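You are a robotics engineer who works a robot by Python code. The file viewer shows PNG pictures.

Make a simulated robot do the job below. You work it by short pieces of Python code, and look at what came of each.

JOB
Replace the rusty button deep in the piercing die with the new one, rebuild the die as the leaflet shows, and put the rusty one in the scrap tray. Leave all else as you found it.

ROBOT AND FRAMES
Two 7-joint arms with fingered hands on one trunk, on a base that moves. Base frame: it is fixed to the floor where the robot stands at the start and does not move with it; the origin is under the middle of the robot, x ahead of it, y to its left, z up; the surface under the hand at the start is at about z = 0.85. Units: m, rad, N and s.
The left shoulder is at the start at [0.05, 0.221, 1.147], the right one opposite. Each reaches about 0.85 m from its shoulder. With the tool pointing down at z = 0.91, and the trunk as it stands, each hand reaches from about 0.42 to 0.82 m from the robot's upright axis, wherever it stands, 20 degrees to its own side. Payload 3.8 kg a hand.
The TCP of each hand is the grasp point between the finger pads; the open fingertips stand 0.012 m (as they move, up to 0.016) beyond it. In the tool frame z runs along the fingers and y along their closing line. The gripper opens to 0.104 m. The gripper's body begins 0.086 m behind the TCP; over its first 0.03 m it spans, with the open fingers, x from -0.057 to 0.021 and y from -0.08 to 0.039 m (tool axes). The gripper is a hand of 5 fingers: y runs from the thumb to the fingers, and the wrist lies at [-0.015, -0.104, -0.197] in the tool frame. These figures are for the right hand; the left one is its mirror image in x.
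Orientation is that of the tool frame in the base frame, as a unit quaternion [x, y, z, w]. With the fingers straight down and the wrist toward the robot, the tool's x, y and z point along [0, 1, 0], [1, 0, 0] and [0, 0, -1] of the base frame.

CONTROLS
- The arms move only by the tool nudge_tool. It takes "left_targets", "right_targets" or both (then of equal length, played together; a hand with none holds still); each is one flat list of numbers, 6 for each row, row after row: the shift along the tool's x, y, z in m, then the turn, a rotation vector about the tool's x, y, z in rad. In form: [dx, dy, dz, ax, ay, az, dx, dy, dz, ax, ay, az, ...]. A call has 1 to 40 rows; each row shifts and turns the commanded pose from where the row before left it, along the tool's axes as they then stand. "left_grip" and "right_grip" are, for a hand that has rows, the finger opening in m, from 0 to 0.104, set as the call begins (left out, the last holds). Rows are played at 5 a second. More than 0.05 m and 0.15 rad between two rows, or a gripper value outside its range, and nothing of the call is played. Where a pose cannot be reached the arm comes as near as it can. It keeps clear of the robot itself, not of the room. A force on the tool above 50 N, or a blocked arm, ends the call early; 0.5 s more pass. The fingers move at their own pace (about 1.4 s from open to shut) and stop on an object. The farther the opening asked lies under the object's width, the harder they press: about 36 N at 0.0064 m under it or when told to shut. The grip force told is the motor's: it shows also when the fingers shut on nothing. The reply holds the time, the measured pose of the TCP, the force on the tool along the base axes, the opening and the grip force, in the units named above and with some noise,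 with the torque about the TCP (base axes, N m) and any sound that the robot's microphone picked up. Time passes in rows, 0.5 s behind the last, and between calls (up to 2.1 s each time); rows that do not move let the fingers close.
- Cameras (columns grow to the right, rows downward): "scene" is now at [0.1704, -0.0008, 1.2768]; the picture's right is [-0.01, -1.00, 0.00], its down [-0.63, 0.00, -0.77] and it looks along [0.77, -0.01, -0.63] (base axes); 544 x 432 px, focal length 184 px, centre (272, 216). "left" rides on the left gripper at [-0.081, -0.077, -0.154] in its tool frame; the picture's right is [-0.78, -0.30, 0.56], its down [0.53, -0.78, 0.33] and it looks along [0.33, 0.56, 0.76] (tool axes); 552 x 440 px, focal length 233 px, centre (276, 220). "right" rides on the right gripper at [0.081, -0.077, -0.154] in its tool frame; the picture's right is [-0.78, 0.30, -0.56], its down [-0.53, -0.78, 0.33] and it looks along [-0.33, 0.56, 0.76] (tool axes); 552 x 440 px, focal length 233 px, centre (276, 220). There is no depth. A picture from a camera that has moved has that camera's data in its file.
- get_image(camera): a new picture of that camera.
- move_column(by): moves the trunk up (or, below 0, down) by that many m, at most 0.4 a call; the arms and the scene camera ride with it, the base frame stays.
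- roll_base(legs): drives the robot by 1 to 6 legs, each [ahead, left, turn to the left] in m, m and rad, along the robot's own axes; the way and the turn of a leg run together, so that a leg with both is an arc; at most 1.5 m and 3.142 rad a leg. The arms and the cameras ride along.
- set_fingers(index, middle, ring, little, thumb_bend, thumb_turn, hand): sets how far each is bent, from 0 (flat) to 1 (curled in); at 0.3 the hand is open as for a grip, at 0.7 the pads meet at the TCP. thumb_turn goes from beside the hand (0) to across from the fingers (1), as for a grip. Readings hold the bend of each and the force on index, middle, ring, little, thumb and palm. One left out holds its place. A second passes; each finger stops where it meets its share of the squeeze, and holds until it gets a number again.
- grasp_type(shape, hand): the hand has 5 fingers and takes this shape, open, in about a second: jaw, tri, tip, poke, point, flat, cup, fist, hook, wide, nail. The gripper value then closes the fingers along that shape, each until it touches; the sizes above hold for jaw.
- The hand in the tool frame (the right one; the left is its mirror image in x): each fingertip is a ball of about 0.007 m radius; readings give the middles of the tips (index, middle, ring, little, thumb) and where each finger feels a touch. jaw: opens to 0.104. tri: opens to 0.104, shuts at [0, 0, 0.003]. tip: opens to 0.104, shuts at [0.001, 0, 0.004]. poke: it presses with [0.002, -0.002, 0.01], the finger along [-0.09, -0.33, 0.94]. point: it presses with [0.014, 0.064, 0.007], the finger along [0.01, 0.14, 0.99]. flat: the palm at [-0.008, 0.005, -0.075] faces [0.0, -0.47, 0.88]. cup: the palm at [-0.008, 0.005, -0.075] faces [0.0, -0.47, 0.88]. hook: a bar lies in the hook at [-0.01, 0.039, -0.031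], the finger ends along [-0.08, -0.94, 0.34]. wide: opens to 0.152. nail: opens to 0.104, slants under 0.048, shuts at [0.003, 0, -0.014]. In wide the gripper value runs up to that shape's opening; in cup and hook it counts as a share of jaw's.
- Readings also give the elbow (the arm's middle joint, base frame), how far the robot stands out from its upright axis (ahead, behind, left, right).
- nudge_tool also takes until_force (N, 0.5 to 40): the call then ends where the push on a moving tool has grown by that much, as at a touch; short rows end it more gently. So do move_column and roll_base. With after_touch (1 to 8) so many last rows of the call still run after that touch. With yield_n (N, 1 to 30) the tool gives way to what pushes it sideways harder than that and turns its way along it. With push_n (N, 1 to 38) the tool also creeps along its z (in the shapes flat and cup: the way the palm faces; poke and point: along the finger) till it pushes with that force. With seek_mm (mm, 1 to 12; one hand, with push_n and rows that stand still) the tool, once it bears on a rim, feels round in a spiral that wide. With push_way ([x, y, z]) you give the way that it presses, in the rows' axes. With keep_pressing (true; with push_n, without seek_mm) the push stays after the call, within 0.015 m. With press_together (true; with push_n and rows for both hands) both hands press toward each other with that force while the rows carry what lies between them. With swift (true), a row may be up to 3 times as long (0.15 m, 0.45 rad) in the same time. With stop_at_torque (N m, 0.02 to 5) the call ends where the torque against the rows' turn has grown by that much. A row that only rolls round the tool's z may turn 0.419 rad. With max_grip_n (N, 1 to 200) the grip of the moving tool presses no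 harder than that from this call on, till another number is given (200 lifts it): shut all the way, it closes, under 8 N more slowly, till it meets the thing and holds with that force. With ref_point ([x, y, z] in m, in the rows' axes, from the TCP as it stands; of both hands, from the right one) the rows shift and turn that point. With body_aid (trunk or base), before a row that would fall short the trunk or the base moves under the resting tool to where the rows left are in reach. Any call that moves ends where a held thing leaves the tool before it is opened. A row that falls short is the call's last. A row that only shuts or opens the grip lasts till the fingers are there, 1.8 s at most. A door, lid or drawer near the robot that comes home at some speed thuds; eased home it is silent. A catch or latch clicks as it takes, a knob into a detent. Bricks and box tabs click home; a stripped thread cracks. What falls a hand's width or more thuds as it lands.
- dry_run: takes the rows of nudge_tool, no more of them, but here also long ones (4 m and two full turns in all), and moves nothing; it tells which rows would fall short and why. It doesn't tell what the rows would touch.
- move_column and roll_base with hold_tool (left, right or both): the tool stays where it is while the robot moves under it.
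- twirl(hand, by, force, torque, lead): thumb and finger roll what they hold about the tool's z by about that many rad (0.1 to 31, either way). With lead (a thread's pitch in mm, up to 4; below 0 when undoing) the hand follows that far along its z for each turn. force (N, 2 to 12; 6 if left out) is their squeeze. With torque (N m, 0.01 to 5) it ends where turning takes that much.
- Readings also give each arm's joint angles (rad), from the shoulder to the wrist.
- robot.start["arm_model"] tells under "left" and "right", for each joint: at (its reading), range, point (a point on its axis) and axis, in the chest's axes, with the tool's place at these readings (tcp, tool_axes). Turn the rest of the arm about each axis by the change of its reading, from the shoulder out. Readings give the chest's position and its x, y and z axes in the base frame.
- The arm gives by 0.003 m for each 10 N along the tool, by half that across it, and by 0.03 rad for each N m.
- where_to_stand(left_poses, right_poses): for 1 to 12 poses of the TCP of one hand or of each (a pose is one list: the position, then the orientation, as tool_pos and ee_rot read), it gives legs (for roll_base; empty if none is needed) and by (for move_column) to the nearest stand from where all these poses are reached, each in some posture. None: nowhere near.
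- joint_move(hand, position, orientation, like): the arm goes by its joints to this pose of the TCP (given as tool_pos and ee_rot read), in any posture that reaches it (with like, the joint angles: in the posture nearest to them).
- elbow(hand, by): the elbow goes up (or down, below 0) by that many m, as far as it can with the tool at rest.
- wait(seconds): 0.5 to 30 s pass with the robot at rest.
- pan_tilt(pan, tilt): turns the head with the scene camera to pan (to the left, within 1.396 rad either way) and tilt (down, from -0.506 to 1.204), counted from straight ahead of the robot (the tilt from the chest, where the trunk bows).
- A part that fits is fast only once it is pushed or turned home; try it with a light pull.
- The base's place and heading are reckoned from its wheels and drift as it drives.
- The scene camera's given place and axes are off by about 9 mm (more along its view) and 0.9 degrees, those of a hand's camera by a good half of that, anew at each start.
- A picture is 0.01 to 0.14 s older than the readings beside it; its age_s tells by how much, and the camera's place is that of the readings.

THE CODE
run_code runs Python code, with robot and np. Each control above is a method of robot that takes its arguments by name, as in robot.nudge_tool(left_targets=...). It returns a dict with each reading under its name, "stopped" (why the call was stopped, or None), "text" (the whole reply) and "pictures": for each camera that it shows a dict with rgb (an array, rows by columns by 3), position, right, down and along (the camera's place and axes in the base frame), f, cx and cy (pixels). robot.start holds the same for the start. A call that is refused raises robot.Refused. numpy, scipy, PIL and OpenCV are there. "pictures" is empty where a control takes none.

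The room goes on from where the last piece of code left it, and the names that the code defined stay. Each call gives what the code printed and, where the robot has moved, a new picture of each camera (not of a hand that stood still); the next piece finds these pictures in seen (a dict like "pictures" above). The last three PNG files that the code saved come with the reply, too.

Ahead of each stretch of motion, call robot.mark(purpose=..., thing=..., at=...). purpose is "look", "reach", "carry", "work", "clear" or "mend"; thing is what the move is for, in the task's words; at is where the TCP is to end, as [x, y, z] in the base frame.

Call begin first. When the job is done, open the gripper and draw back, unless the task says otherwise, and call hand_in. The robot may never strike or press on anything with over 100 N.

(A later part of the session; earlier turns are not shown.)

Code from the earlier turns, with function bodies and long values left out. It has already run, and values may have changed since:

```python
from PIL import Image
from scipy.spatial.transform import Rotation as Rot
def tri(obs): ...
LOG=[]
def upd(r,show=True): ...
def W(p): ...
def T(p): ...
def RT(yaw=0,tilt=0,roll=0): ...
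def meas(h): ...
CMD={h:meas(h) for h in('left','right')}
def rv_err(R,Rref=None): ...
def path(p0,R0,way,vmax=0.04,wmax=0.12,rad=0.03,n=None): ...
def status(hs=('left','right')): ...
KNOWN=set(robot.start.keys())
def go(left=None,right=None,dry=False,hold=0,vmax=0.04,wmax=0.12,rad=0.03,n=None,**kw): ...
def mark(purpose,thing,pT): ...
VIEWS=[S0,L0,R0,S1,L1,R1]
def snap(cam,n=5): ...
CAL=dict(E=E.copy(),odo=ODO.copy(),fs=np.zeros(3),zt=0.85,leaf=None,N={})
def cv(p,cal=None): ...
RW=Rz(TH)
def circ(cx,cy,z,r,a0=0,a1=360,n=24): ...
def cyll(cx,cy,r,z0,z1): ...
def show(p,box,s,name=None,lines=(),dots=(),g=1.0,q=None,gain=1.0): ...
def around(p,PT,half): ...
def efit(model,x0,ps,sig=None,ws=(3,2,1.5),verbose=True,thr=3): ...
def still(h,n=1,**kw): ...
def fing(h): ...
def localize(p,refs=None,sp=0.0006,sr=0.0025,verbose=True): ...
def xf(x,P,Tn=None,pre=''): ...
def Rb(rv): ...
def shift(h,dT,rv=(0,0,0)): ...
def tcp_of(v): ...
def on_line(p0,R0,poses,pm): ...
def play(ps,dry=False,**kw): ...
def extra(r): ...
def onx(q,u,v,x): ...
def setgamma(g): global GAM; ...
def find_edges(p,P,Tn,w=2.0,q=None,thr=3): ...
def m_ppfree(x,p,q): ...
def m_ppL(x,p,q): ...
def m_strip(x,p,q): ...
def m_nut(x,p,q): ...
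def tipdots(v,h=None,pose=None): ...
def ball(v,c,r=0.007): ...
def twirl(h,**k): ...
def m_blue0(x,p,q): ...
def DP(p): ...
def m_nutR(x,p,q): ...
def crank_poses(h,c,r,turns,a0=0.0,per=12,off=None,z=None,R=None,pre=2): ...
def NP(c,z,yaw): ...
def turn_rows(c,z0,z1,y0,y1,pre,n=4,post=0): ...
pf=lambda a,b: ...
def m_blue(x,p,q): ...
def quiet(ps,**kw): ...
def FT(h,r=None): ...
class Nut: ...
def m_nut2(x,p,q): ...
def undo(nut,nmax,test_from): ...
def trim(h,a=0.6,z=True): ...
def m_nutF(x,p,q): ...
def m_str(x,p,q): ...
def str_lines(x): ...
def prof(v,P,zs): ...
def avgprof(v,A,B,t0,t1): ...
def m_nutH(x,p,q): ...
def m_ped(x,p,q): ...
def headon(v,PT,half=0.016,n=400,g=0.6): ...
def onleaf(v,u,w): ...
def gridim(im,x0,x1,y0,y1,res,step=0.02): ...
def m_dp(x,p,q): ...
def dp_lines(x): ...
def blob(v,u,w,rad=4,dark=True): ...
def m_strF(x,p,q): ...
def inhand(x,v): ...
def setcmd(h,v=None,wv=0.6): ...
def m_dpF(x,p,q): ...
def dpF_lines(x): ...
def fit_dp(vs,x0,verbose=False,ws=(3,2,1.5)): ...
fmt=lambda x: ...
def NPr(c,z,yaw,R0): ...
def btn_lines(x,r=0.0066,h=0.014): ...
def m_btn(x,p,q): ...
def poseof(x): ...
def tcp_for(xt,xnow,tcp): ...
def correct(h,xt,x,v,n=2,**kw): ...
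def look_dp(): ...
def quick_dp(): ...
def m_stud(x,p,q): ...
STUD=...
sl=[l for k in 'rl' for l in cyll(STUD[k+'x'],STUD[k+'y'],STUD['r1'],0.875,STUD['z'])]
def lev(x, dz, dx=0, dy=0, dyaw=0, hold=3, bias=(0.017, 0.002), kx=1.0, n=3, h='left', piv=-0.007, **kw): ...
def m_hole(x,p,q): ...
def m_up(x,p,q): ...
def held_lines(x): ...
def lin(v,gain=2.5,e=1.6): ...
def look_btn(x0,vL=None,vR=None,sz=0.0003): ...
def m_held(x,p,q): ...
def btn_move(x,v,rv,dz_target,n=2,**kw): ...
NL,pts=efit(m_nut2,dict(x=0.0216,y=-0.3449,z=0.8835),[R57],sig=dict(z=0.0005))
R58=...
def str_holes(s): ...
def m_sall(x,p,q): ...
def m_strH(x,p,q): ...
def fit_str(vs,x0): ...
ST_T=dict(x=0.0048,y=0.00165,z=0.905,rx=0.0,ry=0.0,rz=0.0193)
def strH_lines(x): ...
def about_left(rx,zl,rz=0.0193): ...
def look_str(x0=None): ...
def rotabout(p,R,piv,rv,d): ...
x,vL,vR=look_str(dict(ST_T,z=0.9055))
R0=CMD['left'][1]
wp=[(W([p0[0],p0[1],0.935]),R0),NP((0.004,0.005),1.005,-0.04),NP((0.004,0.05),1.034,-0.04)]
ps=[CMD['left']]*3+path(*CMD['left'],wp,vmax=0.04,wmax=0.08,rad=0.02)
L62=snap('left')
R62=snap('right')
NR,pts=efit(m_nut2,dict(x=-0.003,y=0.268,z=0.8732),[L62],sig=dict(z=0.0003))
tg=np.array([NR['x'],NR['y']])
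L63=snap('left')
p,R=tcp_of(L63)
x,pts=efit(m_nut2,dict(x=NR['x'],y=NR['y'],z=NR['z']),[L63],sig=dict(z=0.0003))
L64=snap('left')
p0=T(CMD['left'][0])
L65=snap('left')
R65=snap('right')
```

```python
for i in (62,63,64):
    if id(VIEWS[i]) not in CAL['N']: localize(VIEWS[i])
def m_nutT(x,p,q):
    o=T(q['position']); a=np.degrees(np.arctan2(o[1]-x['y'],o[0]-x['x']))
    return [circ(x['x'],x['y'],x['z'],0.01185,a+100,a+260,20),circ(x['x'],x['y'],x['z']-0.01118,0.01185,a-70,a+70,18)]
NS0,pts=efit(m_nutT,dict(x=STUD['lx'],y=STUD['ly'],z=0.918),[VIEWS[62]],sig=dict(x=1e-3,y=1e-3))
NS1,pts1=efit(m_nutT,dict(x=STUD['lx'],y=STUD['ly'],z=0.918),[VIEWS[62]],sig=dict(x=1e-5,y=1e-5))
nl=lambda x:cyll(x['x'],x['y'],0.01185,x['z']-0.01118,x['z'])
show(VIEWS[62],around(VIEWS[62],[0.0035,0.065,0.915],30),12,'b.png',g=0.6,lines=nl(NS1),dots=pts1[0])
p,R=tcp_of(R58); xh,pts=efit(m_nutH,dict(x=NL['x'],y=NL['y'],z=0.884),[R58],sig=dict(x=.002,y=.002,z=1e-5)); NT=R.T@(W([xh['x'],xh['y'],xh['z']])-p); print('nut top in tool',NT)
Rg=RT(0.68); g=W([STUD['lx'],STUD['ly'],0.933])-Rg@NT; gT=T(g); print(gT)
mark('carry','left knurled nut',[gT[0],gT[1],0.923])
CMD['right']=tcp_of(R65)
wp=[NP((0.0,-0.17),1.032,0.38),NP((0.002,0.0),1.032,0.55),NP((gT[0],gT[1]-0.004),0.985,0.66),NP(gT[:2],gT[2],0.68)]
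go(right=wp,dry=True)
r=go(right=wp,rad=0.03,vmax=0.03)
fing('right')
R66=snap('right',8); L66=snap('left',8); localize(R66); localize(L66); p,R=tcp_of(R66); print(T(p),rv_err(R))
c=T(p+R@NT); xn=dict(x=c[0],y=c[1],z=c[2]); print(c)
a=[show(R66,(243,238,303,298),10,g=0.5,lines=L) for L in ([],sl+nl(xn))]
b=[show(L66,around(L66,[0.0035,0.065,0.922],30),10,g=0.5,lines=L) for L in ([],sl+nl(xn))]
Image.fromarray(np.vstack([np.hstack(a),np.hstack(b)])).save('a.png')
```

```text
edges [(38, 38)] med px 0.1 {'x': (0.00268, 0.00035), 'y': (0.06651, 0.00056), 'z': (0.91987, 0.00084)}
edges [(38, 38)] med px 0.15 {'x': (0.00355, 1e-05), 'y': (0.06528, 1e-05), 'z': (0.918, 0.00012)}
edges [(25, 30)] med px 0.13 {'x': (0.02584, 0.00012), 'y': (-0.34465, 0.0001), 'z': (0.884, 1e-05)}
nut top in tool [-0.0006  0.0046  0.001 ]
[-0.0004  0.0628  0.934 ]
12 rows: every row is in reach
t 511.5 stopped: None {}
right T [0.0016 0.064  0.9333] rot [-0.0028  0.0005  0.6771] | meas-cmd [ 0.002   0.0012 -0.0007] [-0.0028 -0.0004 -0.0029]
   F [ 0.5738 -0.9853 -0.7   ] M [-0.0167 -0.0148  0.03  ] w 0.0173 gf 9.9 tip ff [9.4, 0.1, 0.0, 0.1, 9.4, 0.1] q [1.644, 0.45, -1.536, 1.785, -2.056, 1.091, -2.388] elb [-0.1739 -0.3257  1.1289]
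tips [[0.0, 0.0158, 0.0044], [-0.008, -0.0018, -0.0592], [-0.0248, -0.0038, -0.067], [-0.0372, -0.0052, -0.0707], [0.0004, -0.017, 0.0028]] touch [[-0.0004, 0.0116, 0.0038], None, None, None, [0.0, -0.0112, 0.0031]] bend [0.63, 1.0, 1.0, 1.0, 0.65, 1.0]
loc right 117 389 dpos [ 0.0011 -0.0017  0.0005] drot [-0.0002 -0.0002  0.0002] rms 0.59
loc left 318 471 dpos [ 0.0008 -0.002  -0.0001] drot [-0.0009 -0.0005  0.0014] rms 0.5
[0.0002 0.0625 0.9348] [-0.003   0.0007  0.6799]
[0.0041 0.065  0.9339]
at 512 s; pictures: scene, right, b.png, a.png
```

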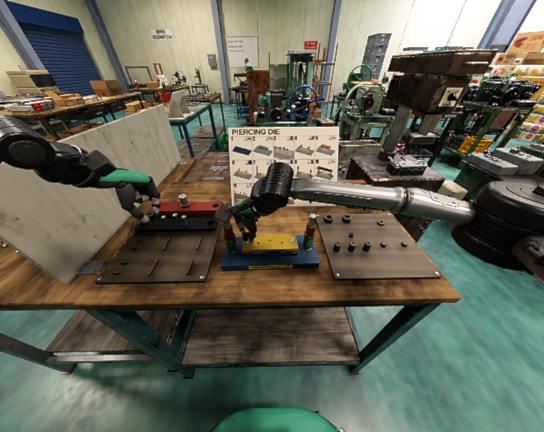

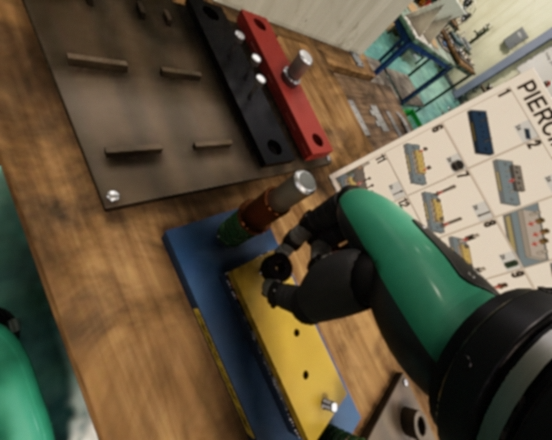

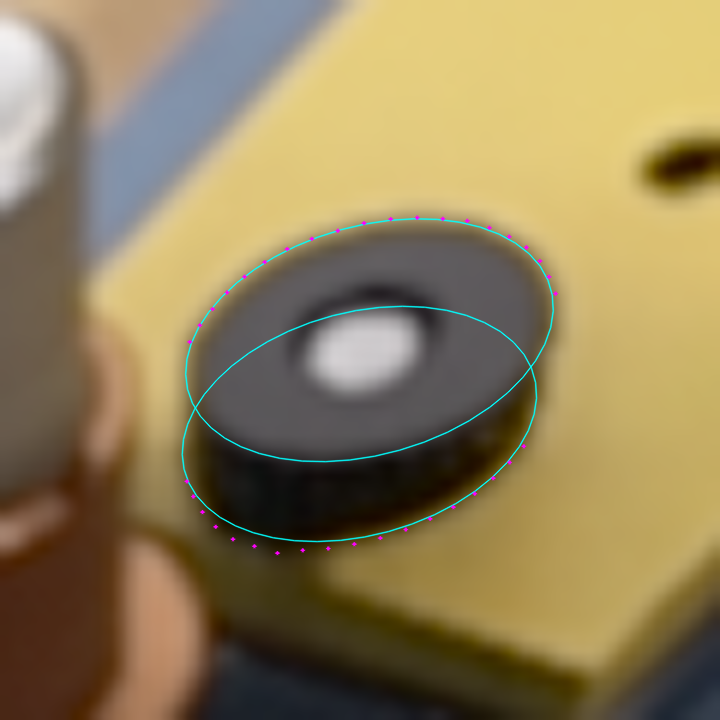

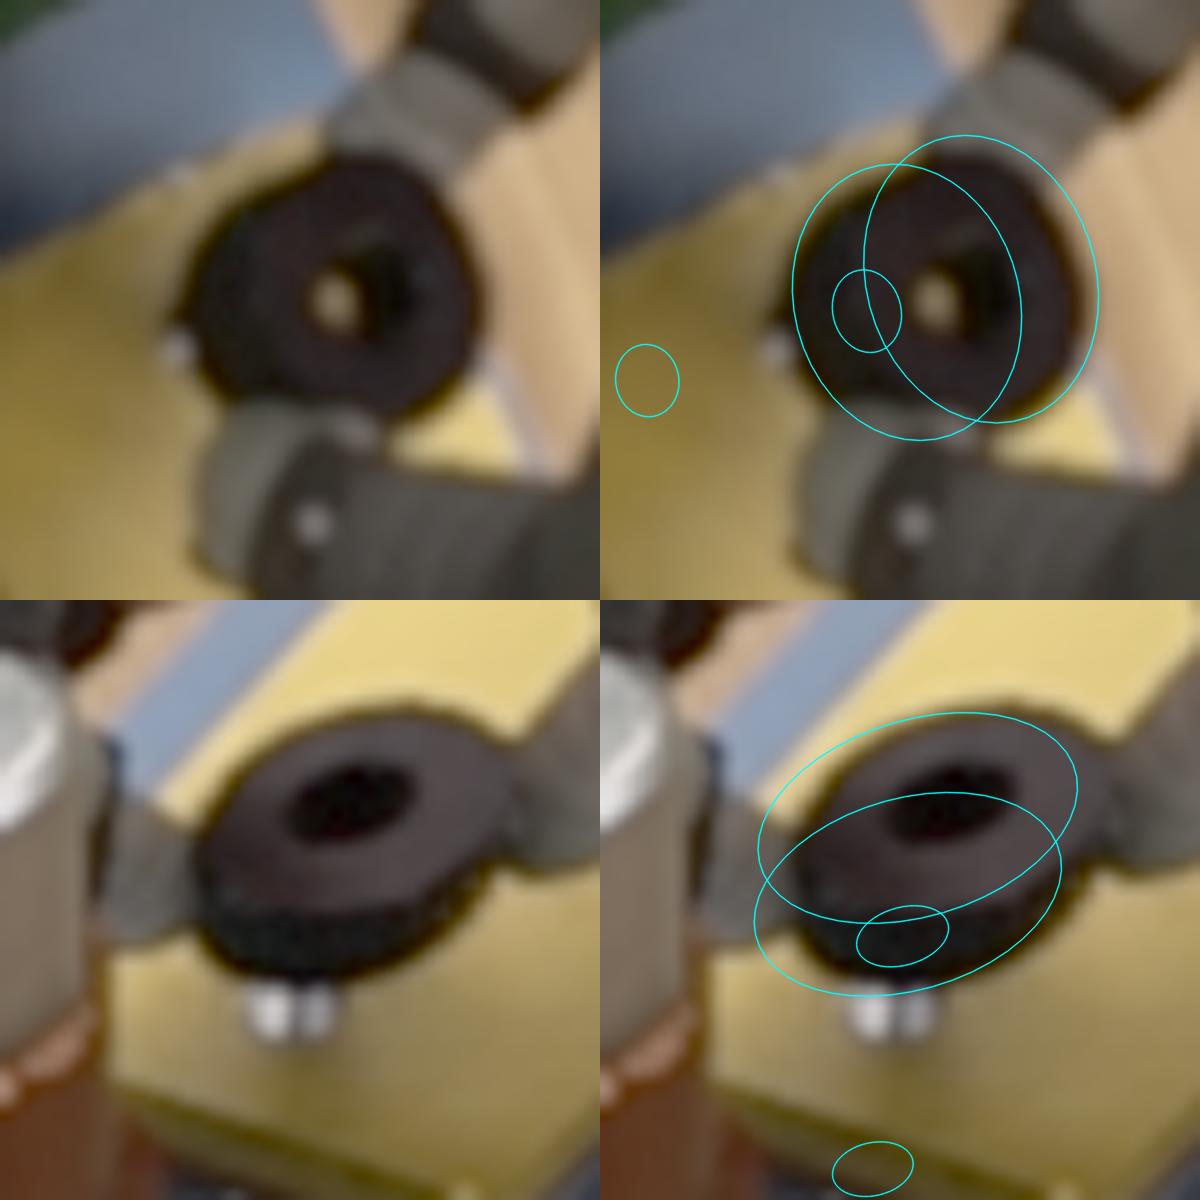

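```python
def m_nutS(x,p,q):
    o=T(q['position']); a=np.degrees(np.arctan2(o[1]-x['y'],o[0]-x['x']))
    return [circ(x['x'],x['y'],x['z'],x['r'],a+100,a+260,20),circ(x['x'],x['y'],x['z'],x['r2'],a-70,a+70,16),circ(x['x'],x['y'],x['z0'],x['r'],a-80,a+80,18)]
NS,pts=efit(m_nutS,dict(x=STUD['lx'],y=STUD['ly'],z=0.918,z0=0.9055,r=0.0118,r2=0.0115),[lin(VIEWS[62],4)],sig=dict(x=1e-4,y=1e-4),thr=0.5,ws=(2,1.5))
def m_nut5(x,p,q):
    r,h=NS['r'],NS['z']-NS['z0']
    Rx=Rot.from_rotvec([x['rx'],x['ry'],0]).as_matrix(); t=np.array([x['x'],x['y'],x['z']])
    o=Rx.T@(T(q['position'])-t); a=np.degrees(np.arctan2(o[1],o[0]))
    own=p.get('own',False); sg=1 if p['cam']=='right' else -1
    if own: L=[circ(0,0,0,r,a+sg*125,a+sg*235,16),circ(0,0,-h,r,a+sg*-15,a+sg*75,12),circ(0,0,0,x['ri'],a+90,a+270,8)]
    else: L=[circ(0,0,0,r,a+115,a+245,16),circ(0,0,0,NS['r2'],a-60,a+60,14),circ(0,0,-h,r,a-65,a+65,16),circ(0,0,0,x['ri'],0,360,16)]
    return [(P@Rx.T+t,Tn@Rx.T) for P,Tn in L]
def nut5_lines(x): return [xf(dict(x,rz=0),l) for l in cyll(0,0,NS['r'],NS['z0']-NS['z'],0)+cyll(0,0,0.004,NS['z0']-NS['z'],0)]
def look_nut(h,k,x0=None,vo=None,vw=None,ws=(4,3,2,1.5)):
    oh='left' if h=='right' else 'right'
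    if vo is None: vo=snap(h,8); vw=snap(oh,8); localize(vo,verbose=False); localize(vw,verbose=False)
    p,R=tcp_of(vo); print('tcp',T(p),rv_err(R))
    a,b=lin(vo,4),lin(vw,4); a['own']=True
    x0=dict(x0,ri=0.0045)
    x,pts=efit(m_nut5,x0,[a,b],sig=dict(x=.003,y=.003,z=.003,rx=.3,ry=.3,ri=.0005),ws=ws,thr=0.4)
    ft=xf(dict(x,rz=0),np.array([[0,0,NS['z0']-NS['z']]]))[0]; print('foot',ft,'off mm',((ft-[STUD[k+'x'],STUD[k+'y'],STUD['z']])*1000).round(2),'top in tool',(R.T@(W([x['x'],x['y'],x['z']])-p)).round(4))
    c=[x['x'],x['y'],x['z']-0.008]
    A=[show(vo,around(vo,c,26),11,g=0.45,lines=L,dots=d) for L,d in (([],()),(sl+nut5_lines(x),pts[0]))]
    B=[show(vw,around(vw,c,26),11,g=0.45,lines=L,dots=d) for L,d in (([],()),(sl+nut5_lines(x),pts[1]))]
    Image.fromarray(np.vstack([np.hstack(A),np.hstack(B)])).save('a.png')
    return x,vo,vw
bo=around(L66,[0.0035,0.065,0.922],30)
P,_=tri([(cv(R66),243+36.3,238+29.0),(cv(L66),bo[0]+35.2,bo[1]+20.3)]); print(T(P),_)
P=T(P)
xn,_,_=look_nut('right','l',dict(x=P[0],y=P[1],z=P[2],rx=-0.1,ry=-0.15),R66,L66)
```

```text
edges [(51, 54)] med px 0.05 {'x': (0.00353, 7e-05), 'y': (0.06527, 9e-05), 'z': (0.91823, 0.00026), 'z0': (0.90567, 0.00034), 'r': (0.01205, 0.00012), 'r2': (0.0112, 0.00016)}
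[0.0006 0.0649 0.9363] [array([ 0.9, -0. ]), array([0.3, 0.7])]
tcp [0.0002 0.0625 0.9348] [-0.003   0.0007  0.6799]
edges [(31, 36), (61, 62)] med px 0.15 {'x': (0.00118, 0.00012), 'y': (0.06467, 0.00015), 'z': (0.93634, 0.00022), 'rx': (-0.01328, 0.01108), 'ry': (-0.0125, 0.01196), 'ri': (0.00496, 9e-05)}
foot [0.0013 0.0645 0.9238] off mm [-2.21 -0.78  7.05] top in tool [ 0.001   0.0021 -0.0015]
at 512 s; pictures: a.png
```

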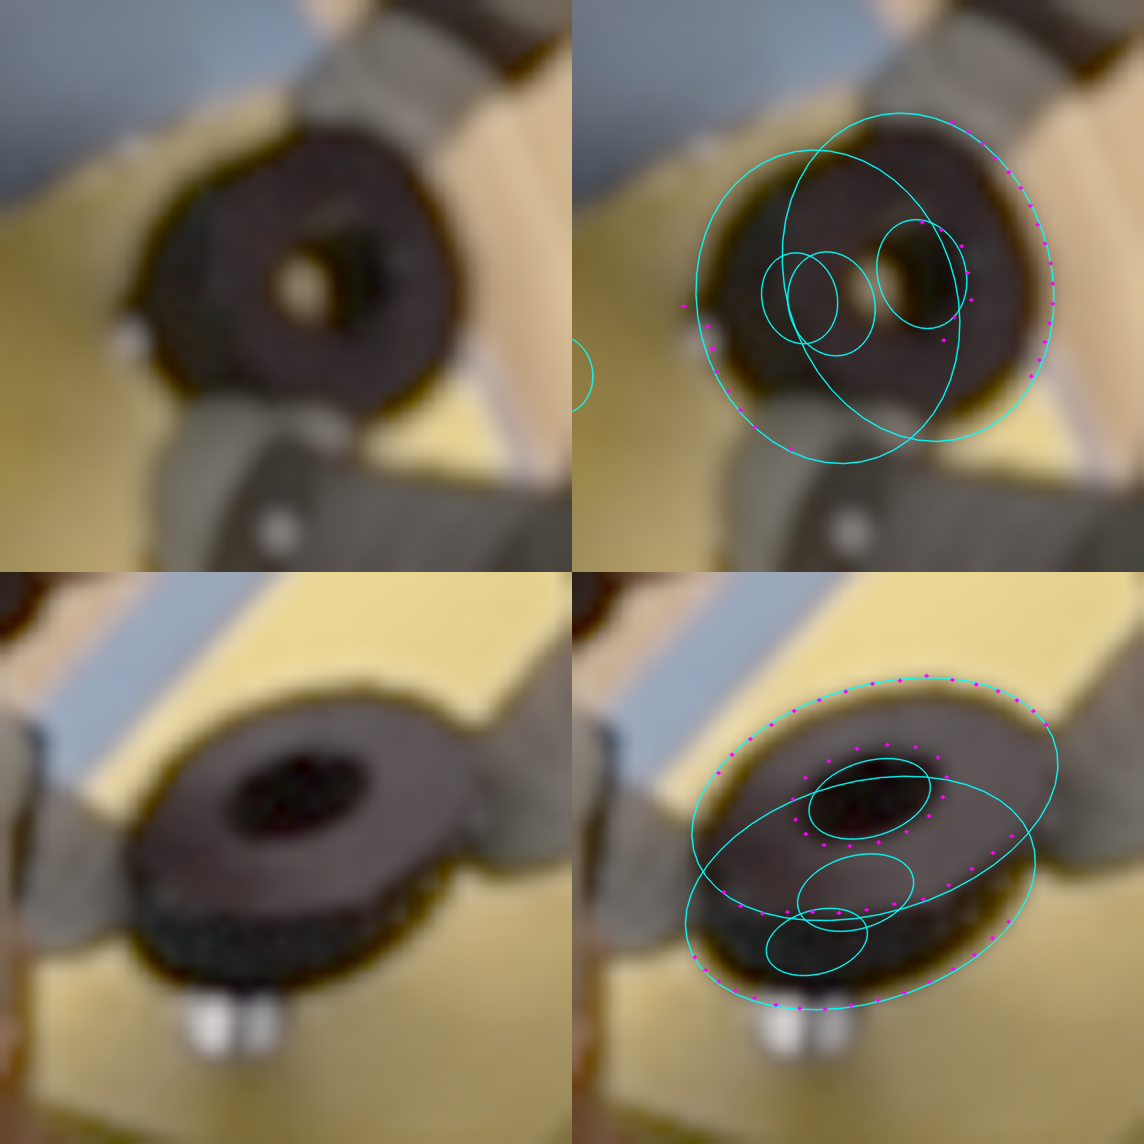

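```python
CMD['right']=tcp_of(R66)
d=np.array([0.0022,0.0008])
ps=[shift('right',[d[0]*a,d[1]*a,-z]) for a,z in ((0.6,0.0015),(1,0.004),(1,0.0065),(1,0.009),(1,0.011),(1,0.0125),(1,0.014),(1,0.015))]
r=play({'right':ps},until_force=2.5); fing('right')
xn,vo,vw=look_nut('right','l',dict(x=STUD['lx'],y=STUD['ly'],z=0.9363-(0.9335-T(meas('right')[0])[2]),rx=0,ry=0))
```

```text
t 513.5 stopped: stopped in row 7 (right hand): the force on the tool changed by as much as was asked; the commanded pose now lies on the row's line, as far along as the tool got {}
right T [0.0028 0.0641 0.9204] rot [-0.0011  0.0017  0.681 ] | meas-cmd [0.0004 0.0007 0.    ] [0.0014 0.0015 0.0011]
   F [-0.6272  2.1924 -1.6   ] M [-0.0074  0.0353  0.    ] w 0.017 gf 10.3 tip ff [10.0, 0.0, 0.0, 0.0, 9.4, 0.0] q [1.625, 0.447, -1.552, 1.775, -2.079, 1.068, -2.386] elb [-0.1751 -0.324   1.1212]
tips [[0.0002, 0.0168, 0.0039], [-0.008, -0.0018, -0.0592], [-0.0248, -0.0038, -0.067], [-0.0372, -0.0052, -0.0707], [0.0004, -0.017, 0.0028]] touch [[0.0004, 0.0118, 0.0039], None, None, None, [0.0004, -0.0106, 0.0036]] bend [0.63, 1.0, 1.0, 1.0, 0.65, 1.0]
tcp [0.0022 0.0628 0.9221] [-0.0027  0.0007  0.6801]
edges [(31, 36), (61, 62)] med px 0.1 {'x': (0.00347, 0.00013), 'y': (0.06498, 0.00014), 'z': (0.92299, 0.00022), 'rx': (0.02978, 0.01301), 'ry': (-0.00376, 0.0116), 'ri': (0.00473, 9e-05)}
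foot [0.0035 0.0654 0.9104] off mm [-0.03  0.07 -6.3 ] top in tool [ 0.0009  0.0023 -0.0008]
at 513 s; pictures: scene, right, a.png
```

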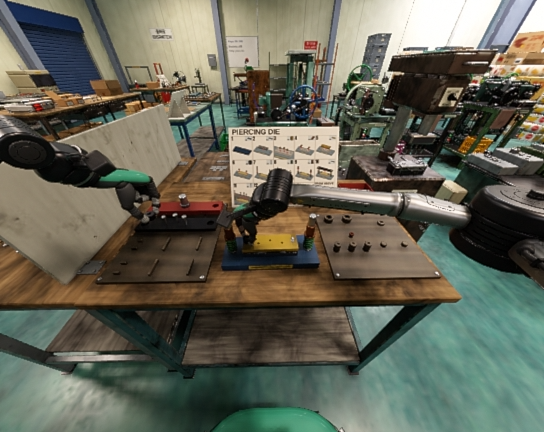

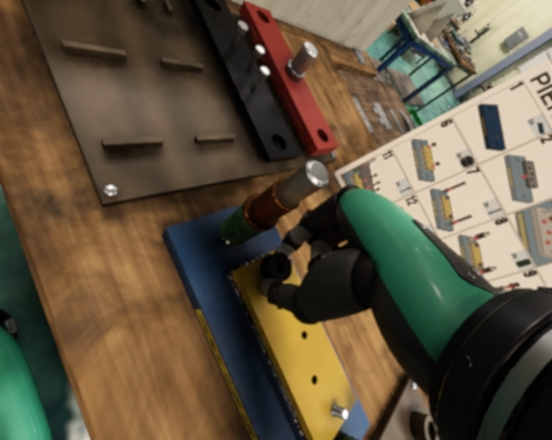

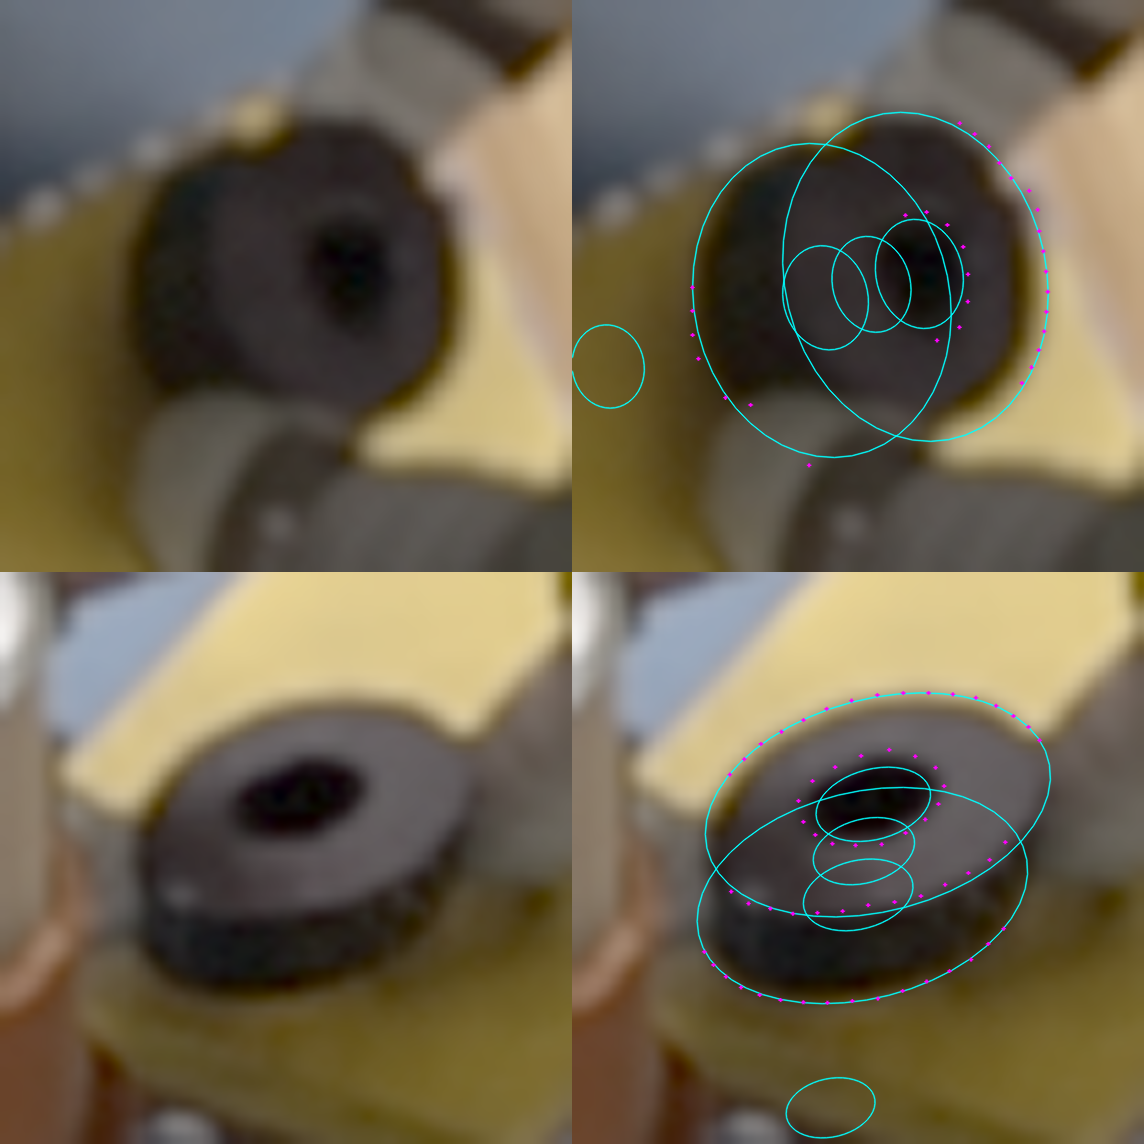

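```python
mark('work','left knurled nut',[0.0036,0.066,0.921])
p,R=CMD['right']; pT=T(p); print(pT,rv_err(R))
off=np.array([0.0009,0.0023,0]); ctr=p+R@off+RW@np.array([-0.0001,0.0005,0]); print('centre',T(ctr))
ps=[]
for t in (0.21,0.5,0.79,1):
    Rt=RT(0.68-1.36*t); ps.append((ctr-Rt@off-[0,0,0.0005+0.00027*t],Rt))
r=play({'right':ps},stop_at_torque=0.2); fing('right')
xn,vo,vw=look_nut('right','l',dict(x=STUD['lx'],y=STUD['ly'],z=0.9227,rx=0,ry=0),ws=(2,1.5))
```

```text
[0.0024 0.0633 0.9204] [-0.003   0.0007  0.6799]
centre [0.0035 0.066  0.9204]
t 514.8 stopped: None {}
right T [0.0038 0.0656 0.9211] rot [ 0.      0.     -0.6834] | meas-cmd [ 0.0026 -0.0011  0.0015] [ 0.      0.     -0.0034]
   F [-1.1184 -2.2448 -2.1   ] M [ 0.0018 -0.0223  0.03  ] w 0.0176 gf 9.6 tip ff [9.8, 0.1, 0.0, 0.0, 9.3, 0.0] q [1.689, 0.019, -1.621, 1.464, -2.15, 1.848, -1.08] elb [-0.1573 -0.199   1.1355]
tips [[0.0002, 0.0168, 0.0039], [-0.008, -0.0018, -0.0592], [-0.0248, -0.0038, -0.067], [-0.0372, -0.0052, -0.0707], [-0.0001, -0.0161, 0.0027]] touch [[0.0006, 0.0116, 0.0043], None, None, None, [-0.001, -0.0111, 0.003]] bend [0.63, 1.0, 1.0, 1.0, 0.64, 1.0]
tcp [0.0017 0.0669 0.9219] [-0.0009 -0.0015 -0.681 ]
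edges [(18, 36), (44, 62)] med px 0.2 {'x': (0.00322, 0.00018), 'y': (0.06642, 0.00026), 'z': (0.92491, 0.0004), 'rx': (0.01017, 0.01371), 'ry': (0.09856, 0.01687), 'ri': (0.00456, 0.00012)}
foot [0.002  0.0665 0.9124] off mm [-1.56  1.26 -4.33] top in tool [ 0.0006  0.0015 -0.003 ]
at 515 s; pictures: scene, right, a.png
```

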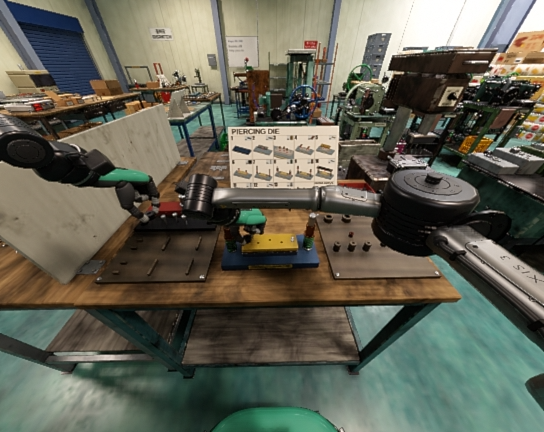

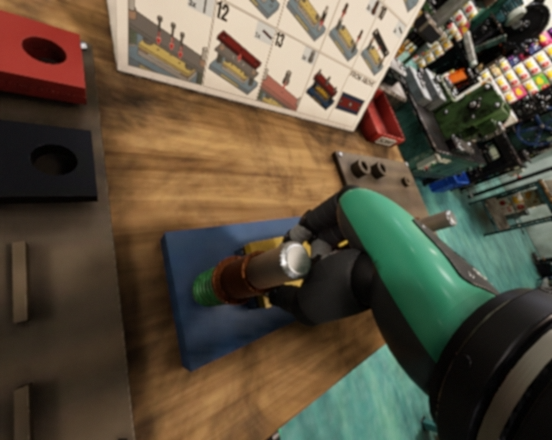

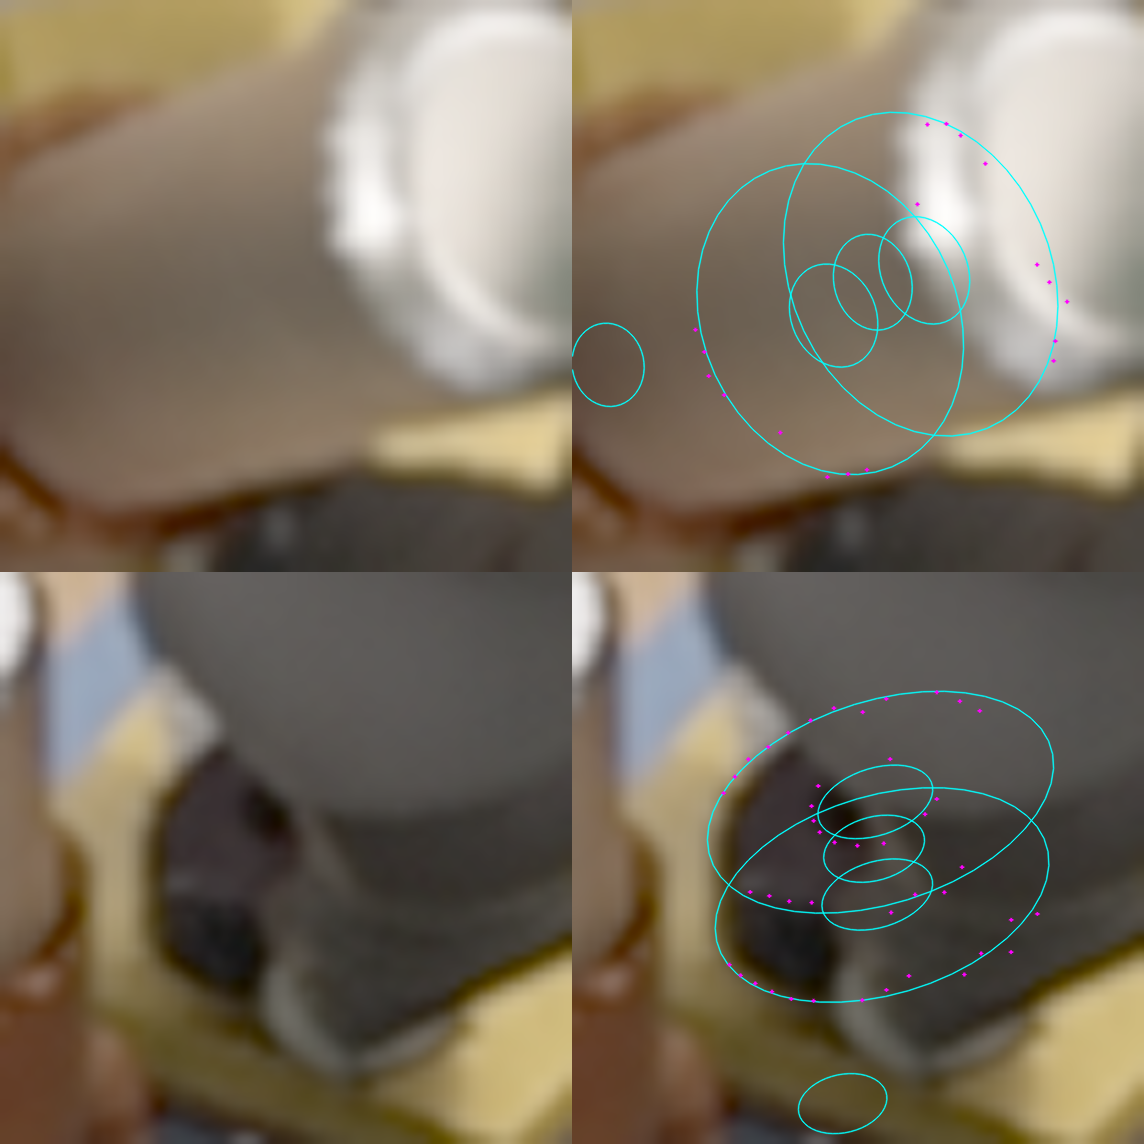

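```python
tL=Nut('right',(0.0035,0.0657),0.9227,-1,zmin=0.9206,dz=-0.01,grip=10,gap=0.031); tL.n=1
def nut_height(v,k,z0):
    def m(x,p,q):
        cx,cy=STUD[k+'x']+x['dx'],STUD[k+'y']+x['dy']; o=T(q['position']); a=np.degrees(np.arctan2(o[1]-cy,o[0]-cx))
        return [circ(cx,cy,x['z'],NS['r'],a+120,a+240,16),circ(cx,cy,x['z'],NS['r2'],a-55,a+55,14),circ(cx,cy,x['z']-(NS['z']-NS['z0']),NS['r'],a-60,a+60,16)]
    x,pts=efit(m,dict(dx=0,dy=0,z=z0),[lin(v,4)],sig=dict(dx=1e-4,dy=1e-4),thr=0.4,ws=(3,2,1.5))
    c=dict(x=STUD[k+'x']+x['dx'],y=STUD[k+'y']+x['dy'],z=x['z'],rx=0,ry=0)
    Image.fromarray(np.hstack([show(v,around(v,[c['x'],c['y'],0.914],26),11,g=0.5,lines=L,dots=d) for L,d in (([],()),(nut5_lines(c)[:2],pts[0]))])).save('a.png')
    return x['z']
def strokes(nut,n,**kw):
    for i in range(n):
        r=nut.back()
        if r['stopped']: print('back',r['stopped']); return 'halt'
        r,Fv=nut.drive(**kw)
        if r['stopped'] or np.linalg.norm(Fv)>12: return 'halt'
    return 'ok'
print(strokes(tL,5))
r=tL.back(); status(['right'])
vw=snap('left',8); localize(vw,verbose=False); print(nut_height(vw,'l',tL.top),tL.top)
```

```text
2 F [-2.5 -1.5 -0.1] Mz 0.03 c [0.0035 0.0657] z 0.9211 top 0.9224 ff 8.2 9.5 [0.0002, 0.0103, 0.0037] [0.0005, -0.0127, 0.003]  {}
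3 F [-0.8 -1.6  0.4] Mz 0.01 c [0.0032 0.0658] z 0.9218 top 0.9222 ff 8.3 6.8 [0.001, 0.0101, 0.0041] [-0.0016, -0.0127, 0.0029]  {}
4 F [-0.9 -1.6  0.7] Mz 0.0 c [0.003  0.0658] z 0.9218 top 0.9219 ff 9.9 10.4 [0.0004, 0.0101, 0.0042] [-0.0016, -0.0125, 0.003]  {}
5 F [-0.3 -0.6 -0.4] Mz -0.02 c [0.0028 0.0657] z 0.9209 top 0.9216 ff 8.9 8.7 [-0.0005, 0.0114, 0.0041] [0.0005, -0.0126, 0.0026]  {}
6 F [ 1.6 -0.6 -0.5] Mz 0.04 c [0.0028 0.0657] z 0.92 top 0.9213 ff 9.8 8.1 [0.0021, 0.0093, 0.004] [-0.0009, -0.0114, 0.0016]  {}
ok
right T [0.0039 0.0657 0.922 ] rot [-0.0051 -0.0034  0.6829] | meas-cmd [0.0011 0.0001 0.0014] [-0.0036 -0.0048  0.0029]
   F [-0.0555  0.1301  0.5   ] M [ 0.0093 -0.0037 -0.01  ] w 0.0339 gf 0.1 tip ff [0.0, 0.0, 0.1, 0.0, 0.0, 0.1] q [1.738, 0.44, -1.669, 1.773, -2.021, 0.99, -2.34] elb [-0.1742 -0.3222  1.1493]
edges [(45, 46)] med px 0.12 {'dx': (-7e-05, 8e-05), 'dy': (-5e-05, 9e-05), 'z': (0.92165, 0.00016)}
0.9216479343561393 0.9213471829837186
at 541 s; pictures: scene, right, a.png
```

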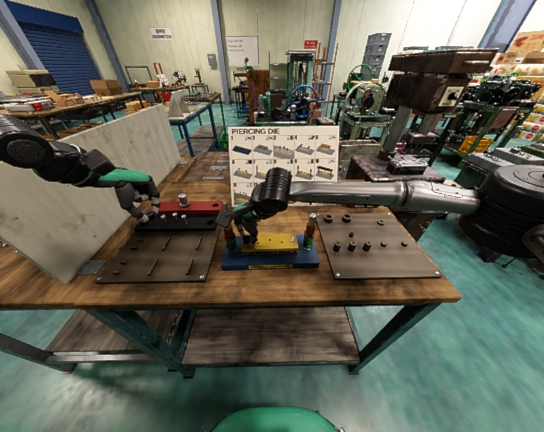

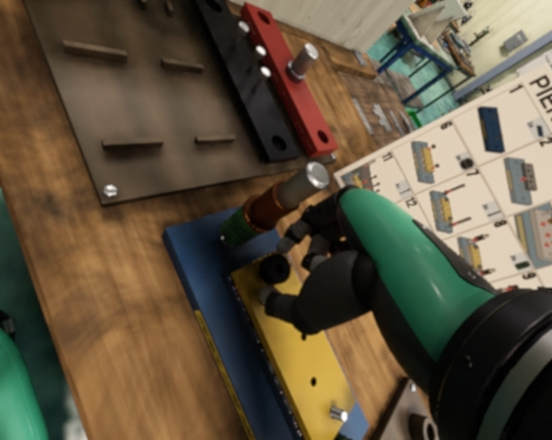

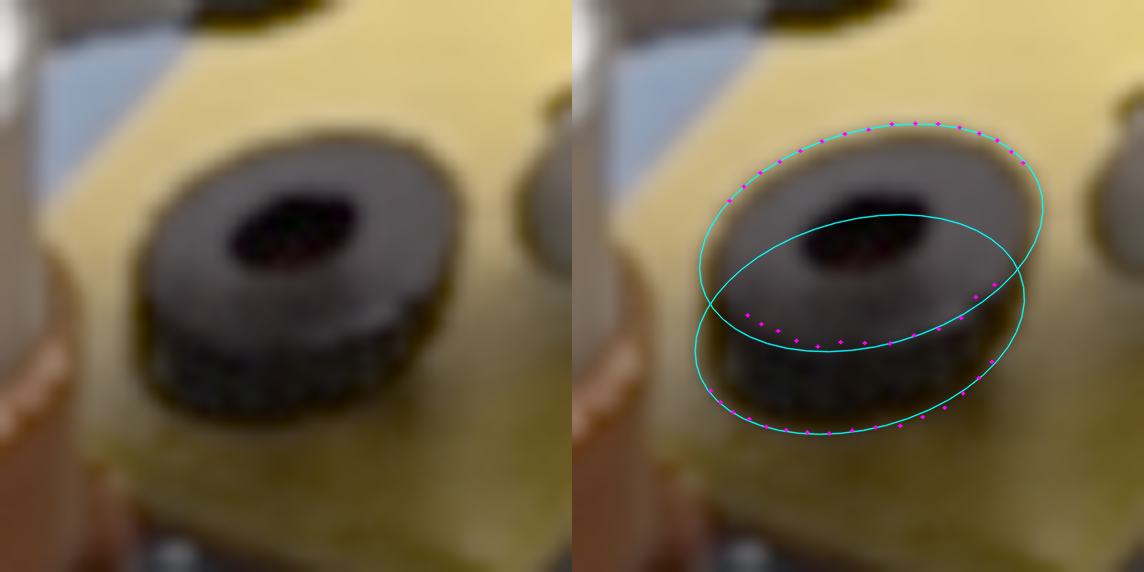

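```python
tL.top=0.92165
tL.drive(); print(strokes(tL,9))
r=tL.back(); status(['right'])
vw=snap('left',8); localize(vw,verbose=False); print(nut_height(vw,'l',tL.top),tL.top)
```

```text
7 F [-1.  -0.8  1.2] Mz 0.05 c [0.0028 0.0655] z 0.9215 top 0.9214 ff 8.9 9.7 [0.0007, 0.0106, 0.0038] [-0.0003, -0.0122, 0.0029]  {}
8 F [ 0.7  0.3 -0.6] Mz 0.02 c [0.0027 0.0656] z 0.9202 top 0.9211 ff 9.9 9.1 [-0.0007, 0.0106, 0.004] [0.0009, -0.0121, 0.0027]  {}
9 F [ 0.6 -0.4  1. ] Mz 0.02 c [0.0028 0.0655] z 0.9209 top 0.9208 ff 8.8 7.5 [0.0017, 0.0102, 0.0035] [-0.0013, -0.0118, 0.0016]  {}
10 F [ 2.1 -0.7  0.5] Mz 0.04 c [0.0028 0.0655] z 0.9198 top 0.9206 ff 10.4 8.6 [0.0002, 0.0111, 0.0038] [0.0002, -0.0123, 0.0028]  {}
11 F [ 1.2 -0.   0.8] Mz -0.02 c [0.0028 0.0652] z 0.9211 top 0.9203 ff 8.6 7.8 [-0.0015, 0.012, 0.0041] [0.0014, -0.0117, 0.0021]  {}
12 F [ 0.5 -0.1  0. ] Mz 0.03 c [0.0029 0.0651] z 0.9206 top 0.92 ff 9.4 9.0 [0.0013, 0.0107, 0.0036] [-0.0017, -0.0117, 0.0033]  {}
13 F [ 1.9 -1.8  0.9] Mz 0.06 c [0.0029 0.0651] z 0.9213 top 0.9198 ff 11.4 9.5 [0.0009, 0.0105, 0.0037] [0.0002, -0.0114, 0.0028]  {}
14 F [-2.7 -2.7 -0.1] Mz 0.02 c [0.0029 0.0648] z 0.9213 top 0.9195 ff 8.5 9.5 [0.0012, 0.0111, 0.0043] [-0.0003, -0.0136, 0.0044]  {}
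15 F [ 3.  -0.3  1. ] Mz 0.03 c [0.0025 0.0649] z 0.9223 top 0.9192 ff 11.3 8.6 [-0.0003, 0.0121, 0.0036] [-0.002, -0.0124, 0.0036]  {}
16 F [-3.  -2.  -0.2] Mz -0.01 c [0.0027 0.0646] z 0.9221 top 0.9189 ff 7.2 9.7 [-0.0002, 0.0106, 0.0032] [0.0008, -0.0129, 0.0018]  {}
ok
right T [0.0022 0.0645 0.9211] rot [-0.0017 -0.0011  0.679 ] | meas-cmd [-0.0001 -0.0002  0.0005] [-0.0012 -0.0016 -0.001 ]
   F [0.0202 0.8542 0.1   ] M [0.026  0.0111 0.01  ] w 0.0329 gf 0.1 tip ff [0.0, 0.0, 0.0, 0.1, 0.0, 0.0] q [1.752, 0.442, -1.691, 1.778, -2.018, 0.972, -2.321] elb [-0.1757 -0.3237  1.1534]
edges [(45, 46)] med px 0.1 {'dx': (-2e-05, 8e-05), 'dy': (-0.0, 9e-05), 'z': (0.91898, 0.00016)}
0.9189810449269447 0.9189443659674373
at 590 s; pictures: scene, a.png
```

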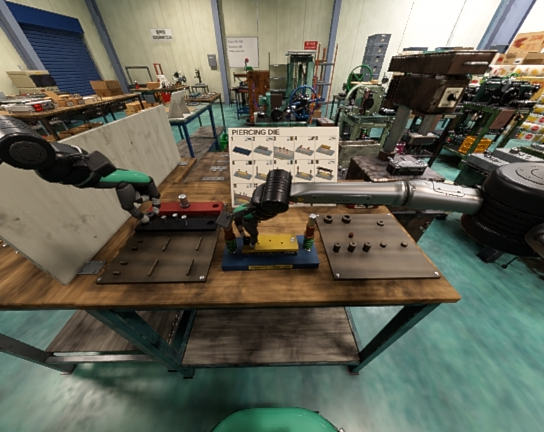

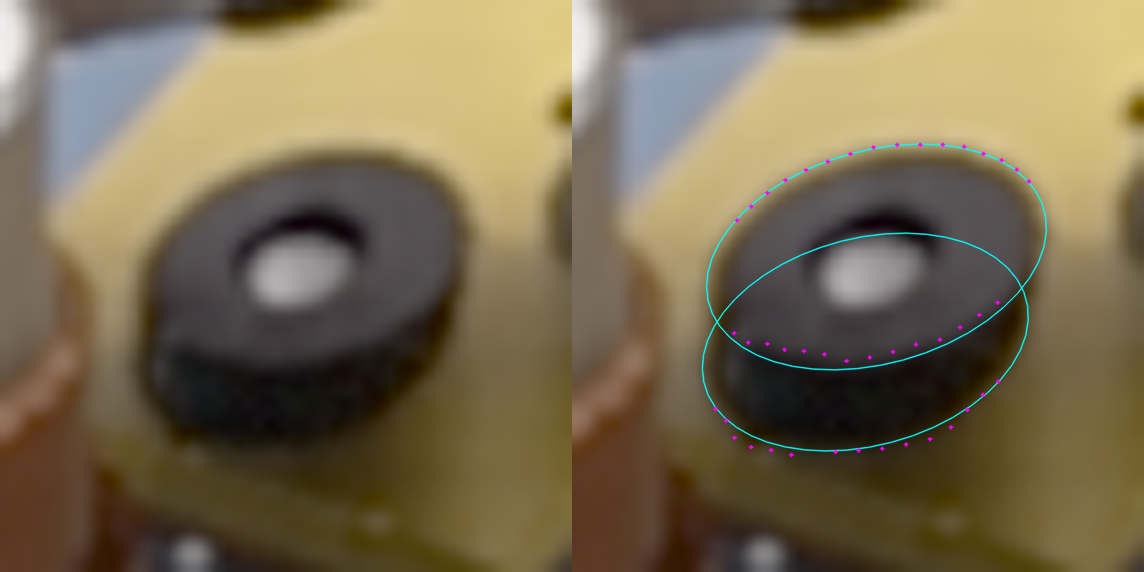

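```python
for i,l in enumerate(LOG[:130]):
    for h in ('left','right'):
        if l.get(h+'_shape')=='tip' and l.get(h+'_gripper_force',0)>3 and (i<45 or 72<i<92):
            print(i,h,l.get('time_s'),'yaw',rv_err(Rot.from_quat(l[h+'_ee_rot']).as_matrix())[2].round(2),'Mz',round(l[h+'_wrist_torque'][2],2),'gf',l[h+'_gripper_force'],str(l['stopped'])[:90],{k:v for k,v in l.items() if k not in KNOWN and 'mean' not in k and 'joints' not in k and not k.endswith('_touch')})
```

```text
28 left 143.3 yaw 0.68 Mz -0.02 gf 9.5 None {}
30 left 149.2 yaw 0.69 Mz -0.05 gf 10.1 None {}
32 left 154.8 yaw 0.68 Mz 0.0 gf 9.5 None {}
34 left 159.7 yaw 0.69 Mz -0.04 gf 10.3 None {}
36 left 165.1 yaw 0.68 Mz -0.02 gf 10.3 None {}
38 left 169.8 yaw 0.68 Mz 0.0 gf 9.8 None {}
40 left 174.7 yaw 0.67 Mz -0.01 gf 9.9 None {}
42 left 179.1 yaw 0.69 Mz 0.02 gf 9.7 None {}
44 left 183.8 yaw 0.68 Mz -0.04 gf 3.6 None {}
74 left 254.8 yaw 0.68 Mz 0.0 gf 10.2 None {}
75 left 256.0 yaw 0.68 Mz 0.01 gf 9.6 None {}
76 left 259.6 yaw 0.0 Mz 0.03 gf 9.7 None {}
77 left 261.6 yaw 0.0 Mz 0.0 gf 10.2 stopped in row 7 (left hand): the force on the tool changed by as much as was asked; the c {'stopped in row 7 (left hand)': "the force on the tool changed by as much as was asked; the commanded pose now lies on the row's line, as far along as the tool got"}
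83 right 272.2 yaw 0.68 Mz 0.02 gf 18.2 None {}
85 right 277.1 yaw 0.68 Mz 0.0 gf 9.9 None {}
87 right 281.7 yaw 0.68 Mz -0.02 gf 10.1 None {}
89 right 286.3 yaw 0.68 Mz -0.03 gf 10.2 None {}
91 right 290.8 yaw 0.68 Mz -0.02 gf 10.0 None {}
at 590 s; pictures: none, as the robot has not moved
```

```python
tL.c=np.array([0.0027,0.0650]); tL.top=0.91898; tL.grip=16
for i in range(4):
    if i: tL.back()
    r,Fv=tL.drive(stop_at_torque=0.25,adapt=False)
    M=RW.T@np.array(r['right_wrist_torque']); print('   yaw',rv_err(meas('right')[1])[2].round(3),'M',M.round(2))
    if r['stopped'] or abs(M[2])>0.15 or np.linalg.norm(Fv)>12: break
print(r['text'][:400])
```

```text
17 F [-2.4 -0.8 -0.9] Mz 0.04 c [0.0027 0.065 ] z 0.9205 top 0.9187 ff 13.7 14.2 [0.0012, 0.0116, 0.0029] [-0.0023, -0.0115, 0.0017]  {}
   yaw -0.678 M [-0.   -0.01  0.04]
18 F [-1.9 -1.9  0.4] Mz 0.03 c [0.0027 0.065 ] z 0.9214 top 0.9184 ff 14.1 14.8 [0.0019, 0.0106, 0.0035] [-0.0004, -0.0121, 0.0032]  {}
   yaw -0.679 M [-0.02  0.03  0.03]
19 F [-2.2 -1.2  0. ] Mz 0.07 c [0.0027 0.065 ] z 0.9205 top 0.9182 ff 15.1 16.1 [-0.0009, 0.01, 0.0033] [0.0016, -0.013, 0.0028]  {}
   yaw -0.679 M [0.05 0.04 0.07]
20 F [1.8 1.  0.1] Mz 0.13 c [0.0027 0.065 ] z 0.9201 top 0.9179 ff 15.4 14.7 [-0.0002, 0.0104, 0.0028] [-0.0038, -0.0106, 0.0017]  {}
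   yaw -0.676 M [-0.02 -0.03  0.13]
time_s: 606.3
left_tool_pos: [0.4621, 0.3069, 1.0196]
left_ee_rot: [0.675, 0.737, -0.003, -0.001]
left_force: [0.4, 0.3, -0.2]
left_wrist_torque: [-0.03, 0.01, 0.02]
left_width: 0.0174
left_gripper_force: 9.9
left_shape: tip
left_bend: [0.63, 1.0, 1.0, 1.0, 0.64, 1.0]
left_finger forces: [10.0, 0.0, 0.1, 0.0, 10.0, 0.1]
left_fingertips: [[-0.0004, 0.0161, 0.0051], [0.0082, -0.0017, -0.0587], [0.02
at 606 s; pictures: scene, right
```

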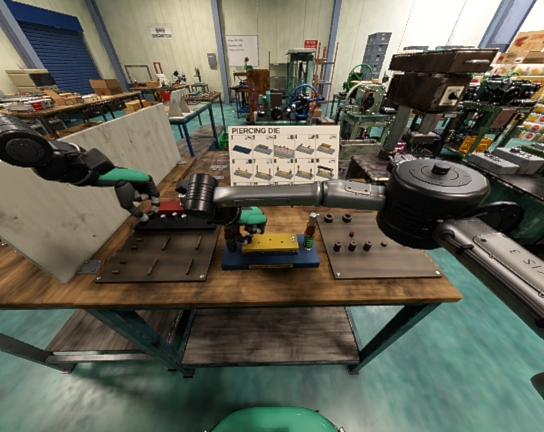

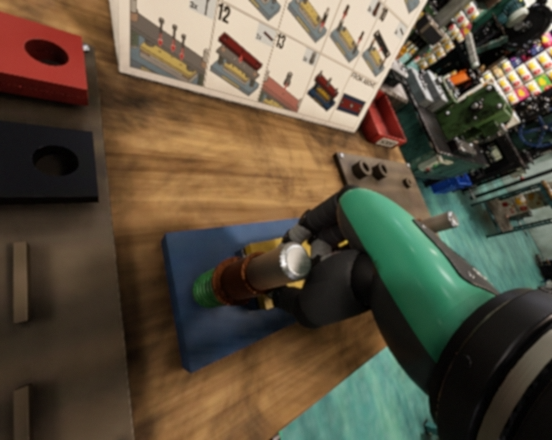

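```python
tL.back(); tL.grip=18
vw=snap('left',8); localize(vw,verbose=False); print(nut_height(vw,'l',0.9182))
r,Fv=tL.drive(stop_at_torque=0.22,adapt=False)
M=RW.T@np.array(r['right_wrist_torque']); print('   yaw',rv_err(meas('right')[1])[2].round(3),'M',M.round(2)); extra(r); fing('right')
```

```text
edges [(43, 46)] med px 0.12 {'dx': (-6e-05, 8e-05), 'dy': (-3e-05, 9e-05), 'z': (0.91819, 0.00016)}
0.9181893877445945
21 F [-1.5  0.4  1.2] Mz 0.23 c [0.0027 0.065 ] z 0.92 top 0.9176 ff 19.0 19.7 [0.0022, 0.0108, 0.0026] [-0.0052, -0.0108, 0.002] stopped in row 6 (right hand): the torque grew by the amount asked; the commanded pose is now the measured one {}
   yaw -0.649 M [ 0.04 -0.06  0.23]
t 611.3 stopped: stopped in row 6 (right hand): the torque grew by the amount asked; the commanded pose is now the measured one {}
tips [[0.003, 0.0144, 0.0026], [-0.0088, -0.003, -0.0591], [-0.0247, -0.0049, -0.0654], [-0.0367, -0.0066, -0.0699], [-0.0073, -0.015, 0.001]] touch [[0.0022, 0.0108, 0.0026], None, None, None, [-0.0052, -0.0108, 0.002]] bend [0.65, 1.0, 1.0, 1.0, 0.62, 1.0]
at 611 s; pictures: scene, a.png
```

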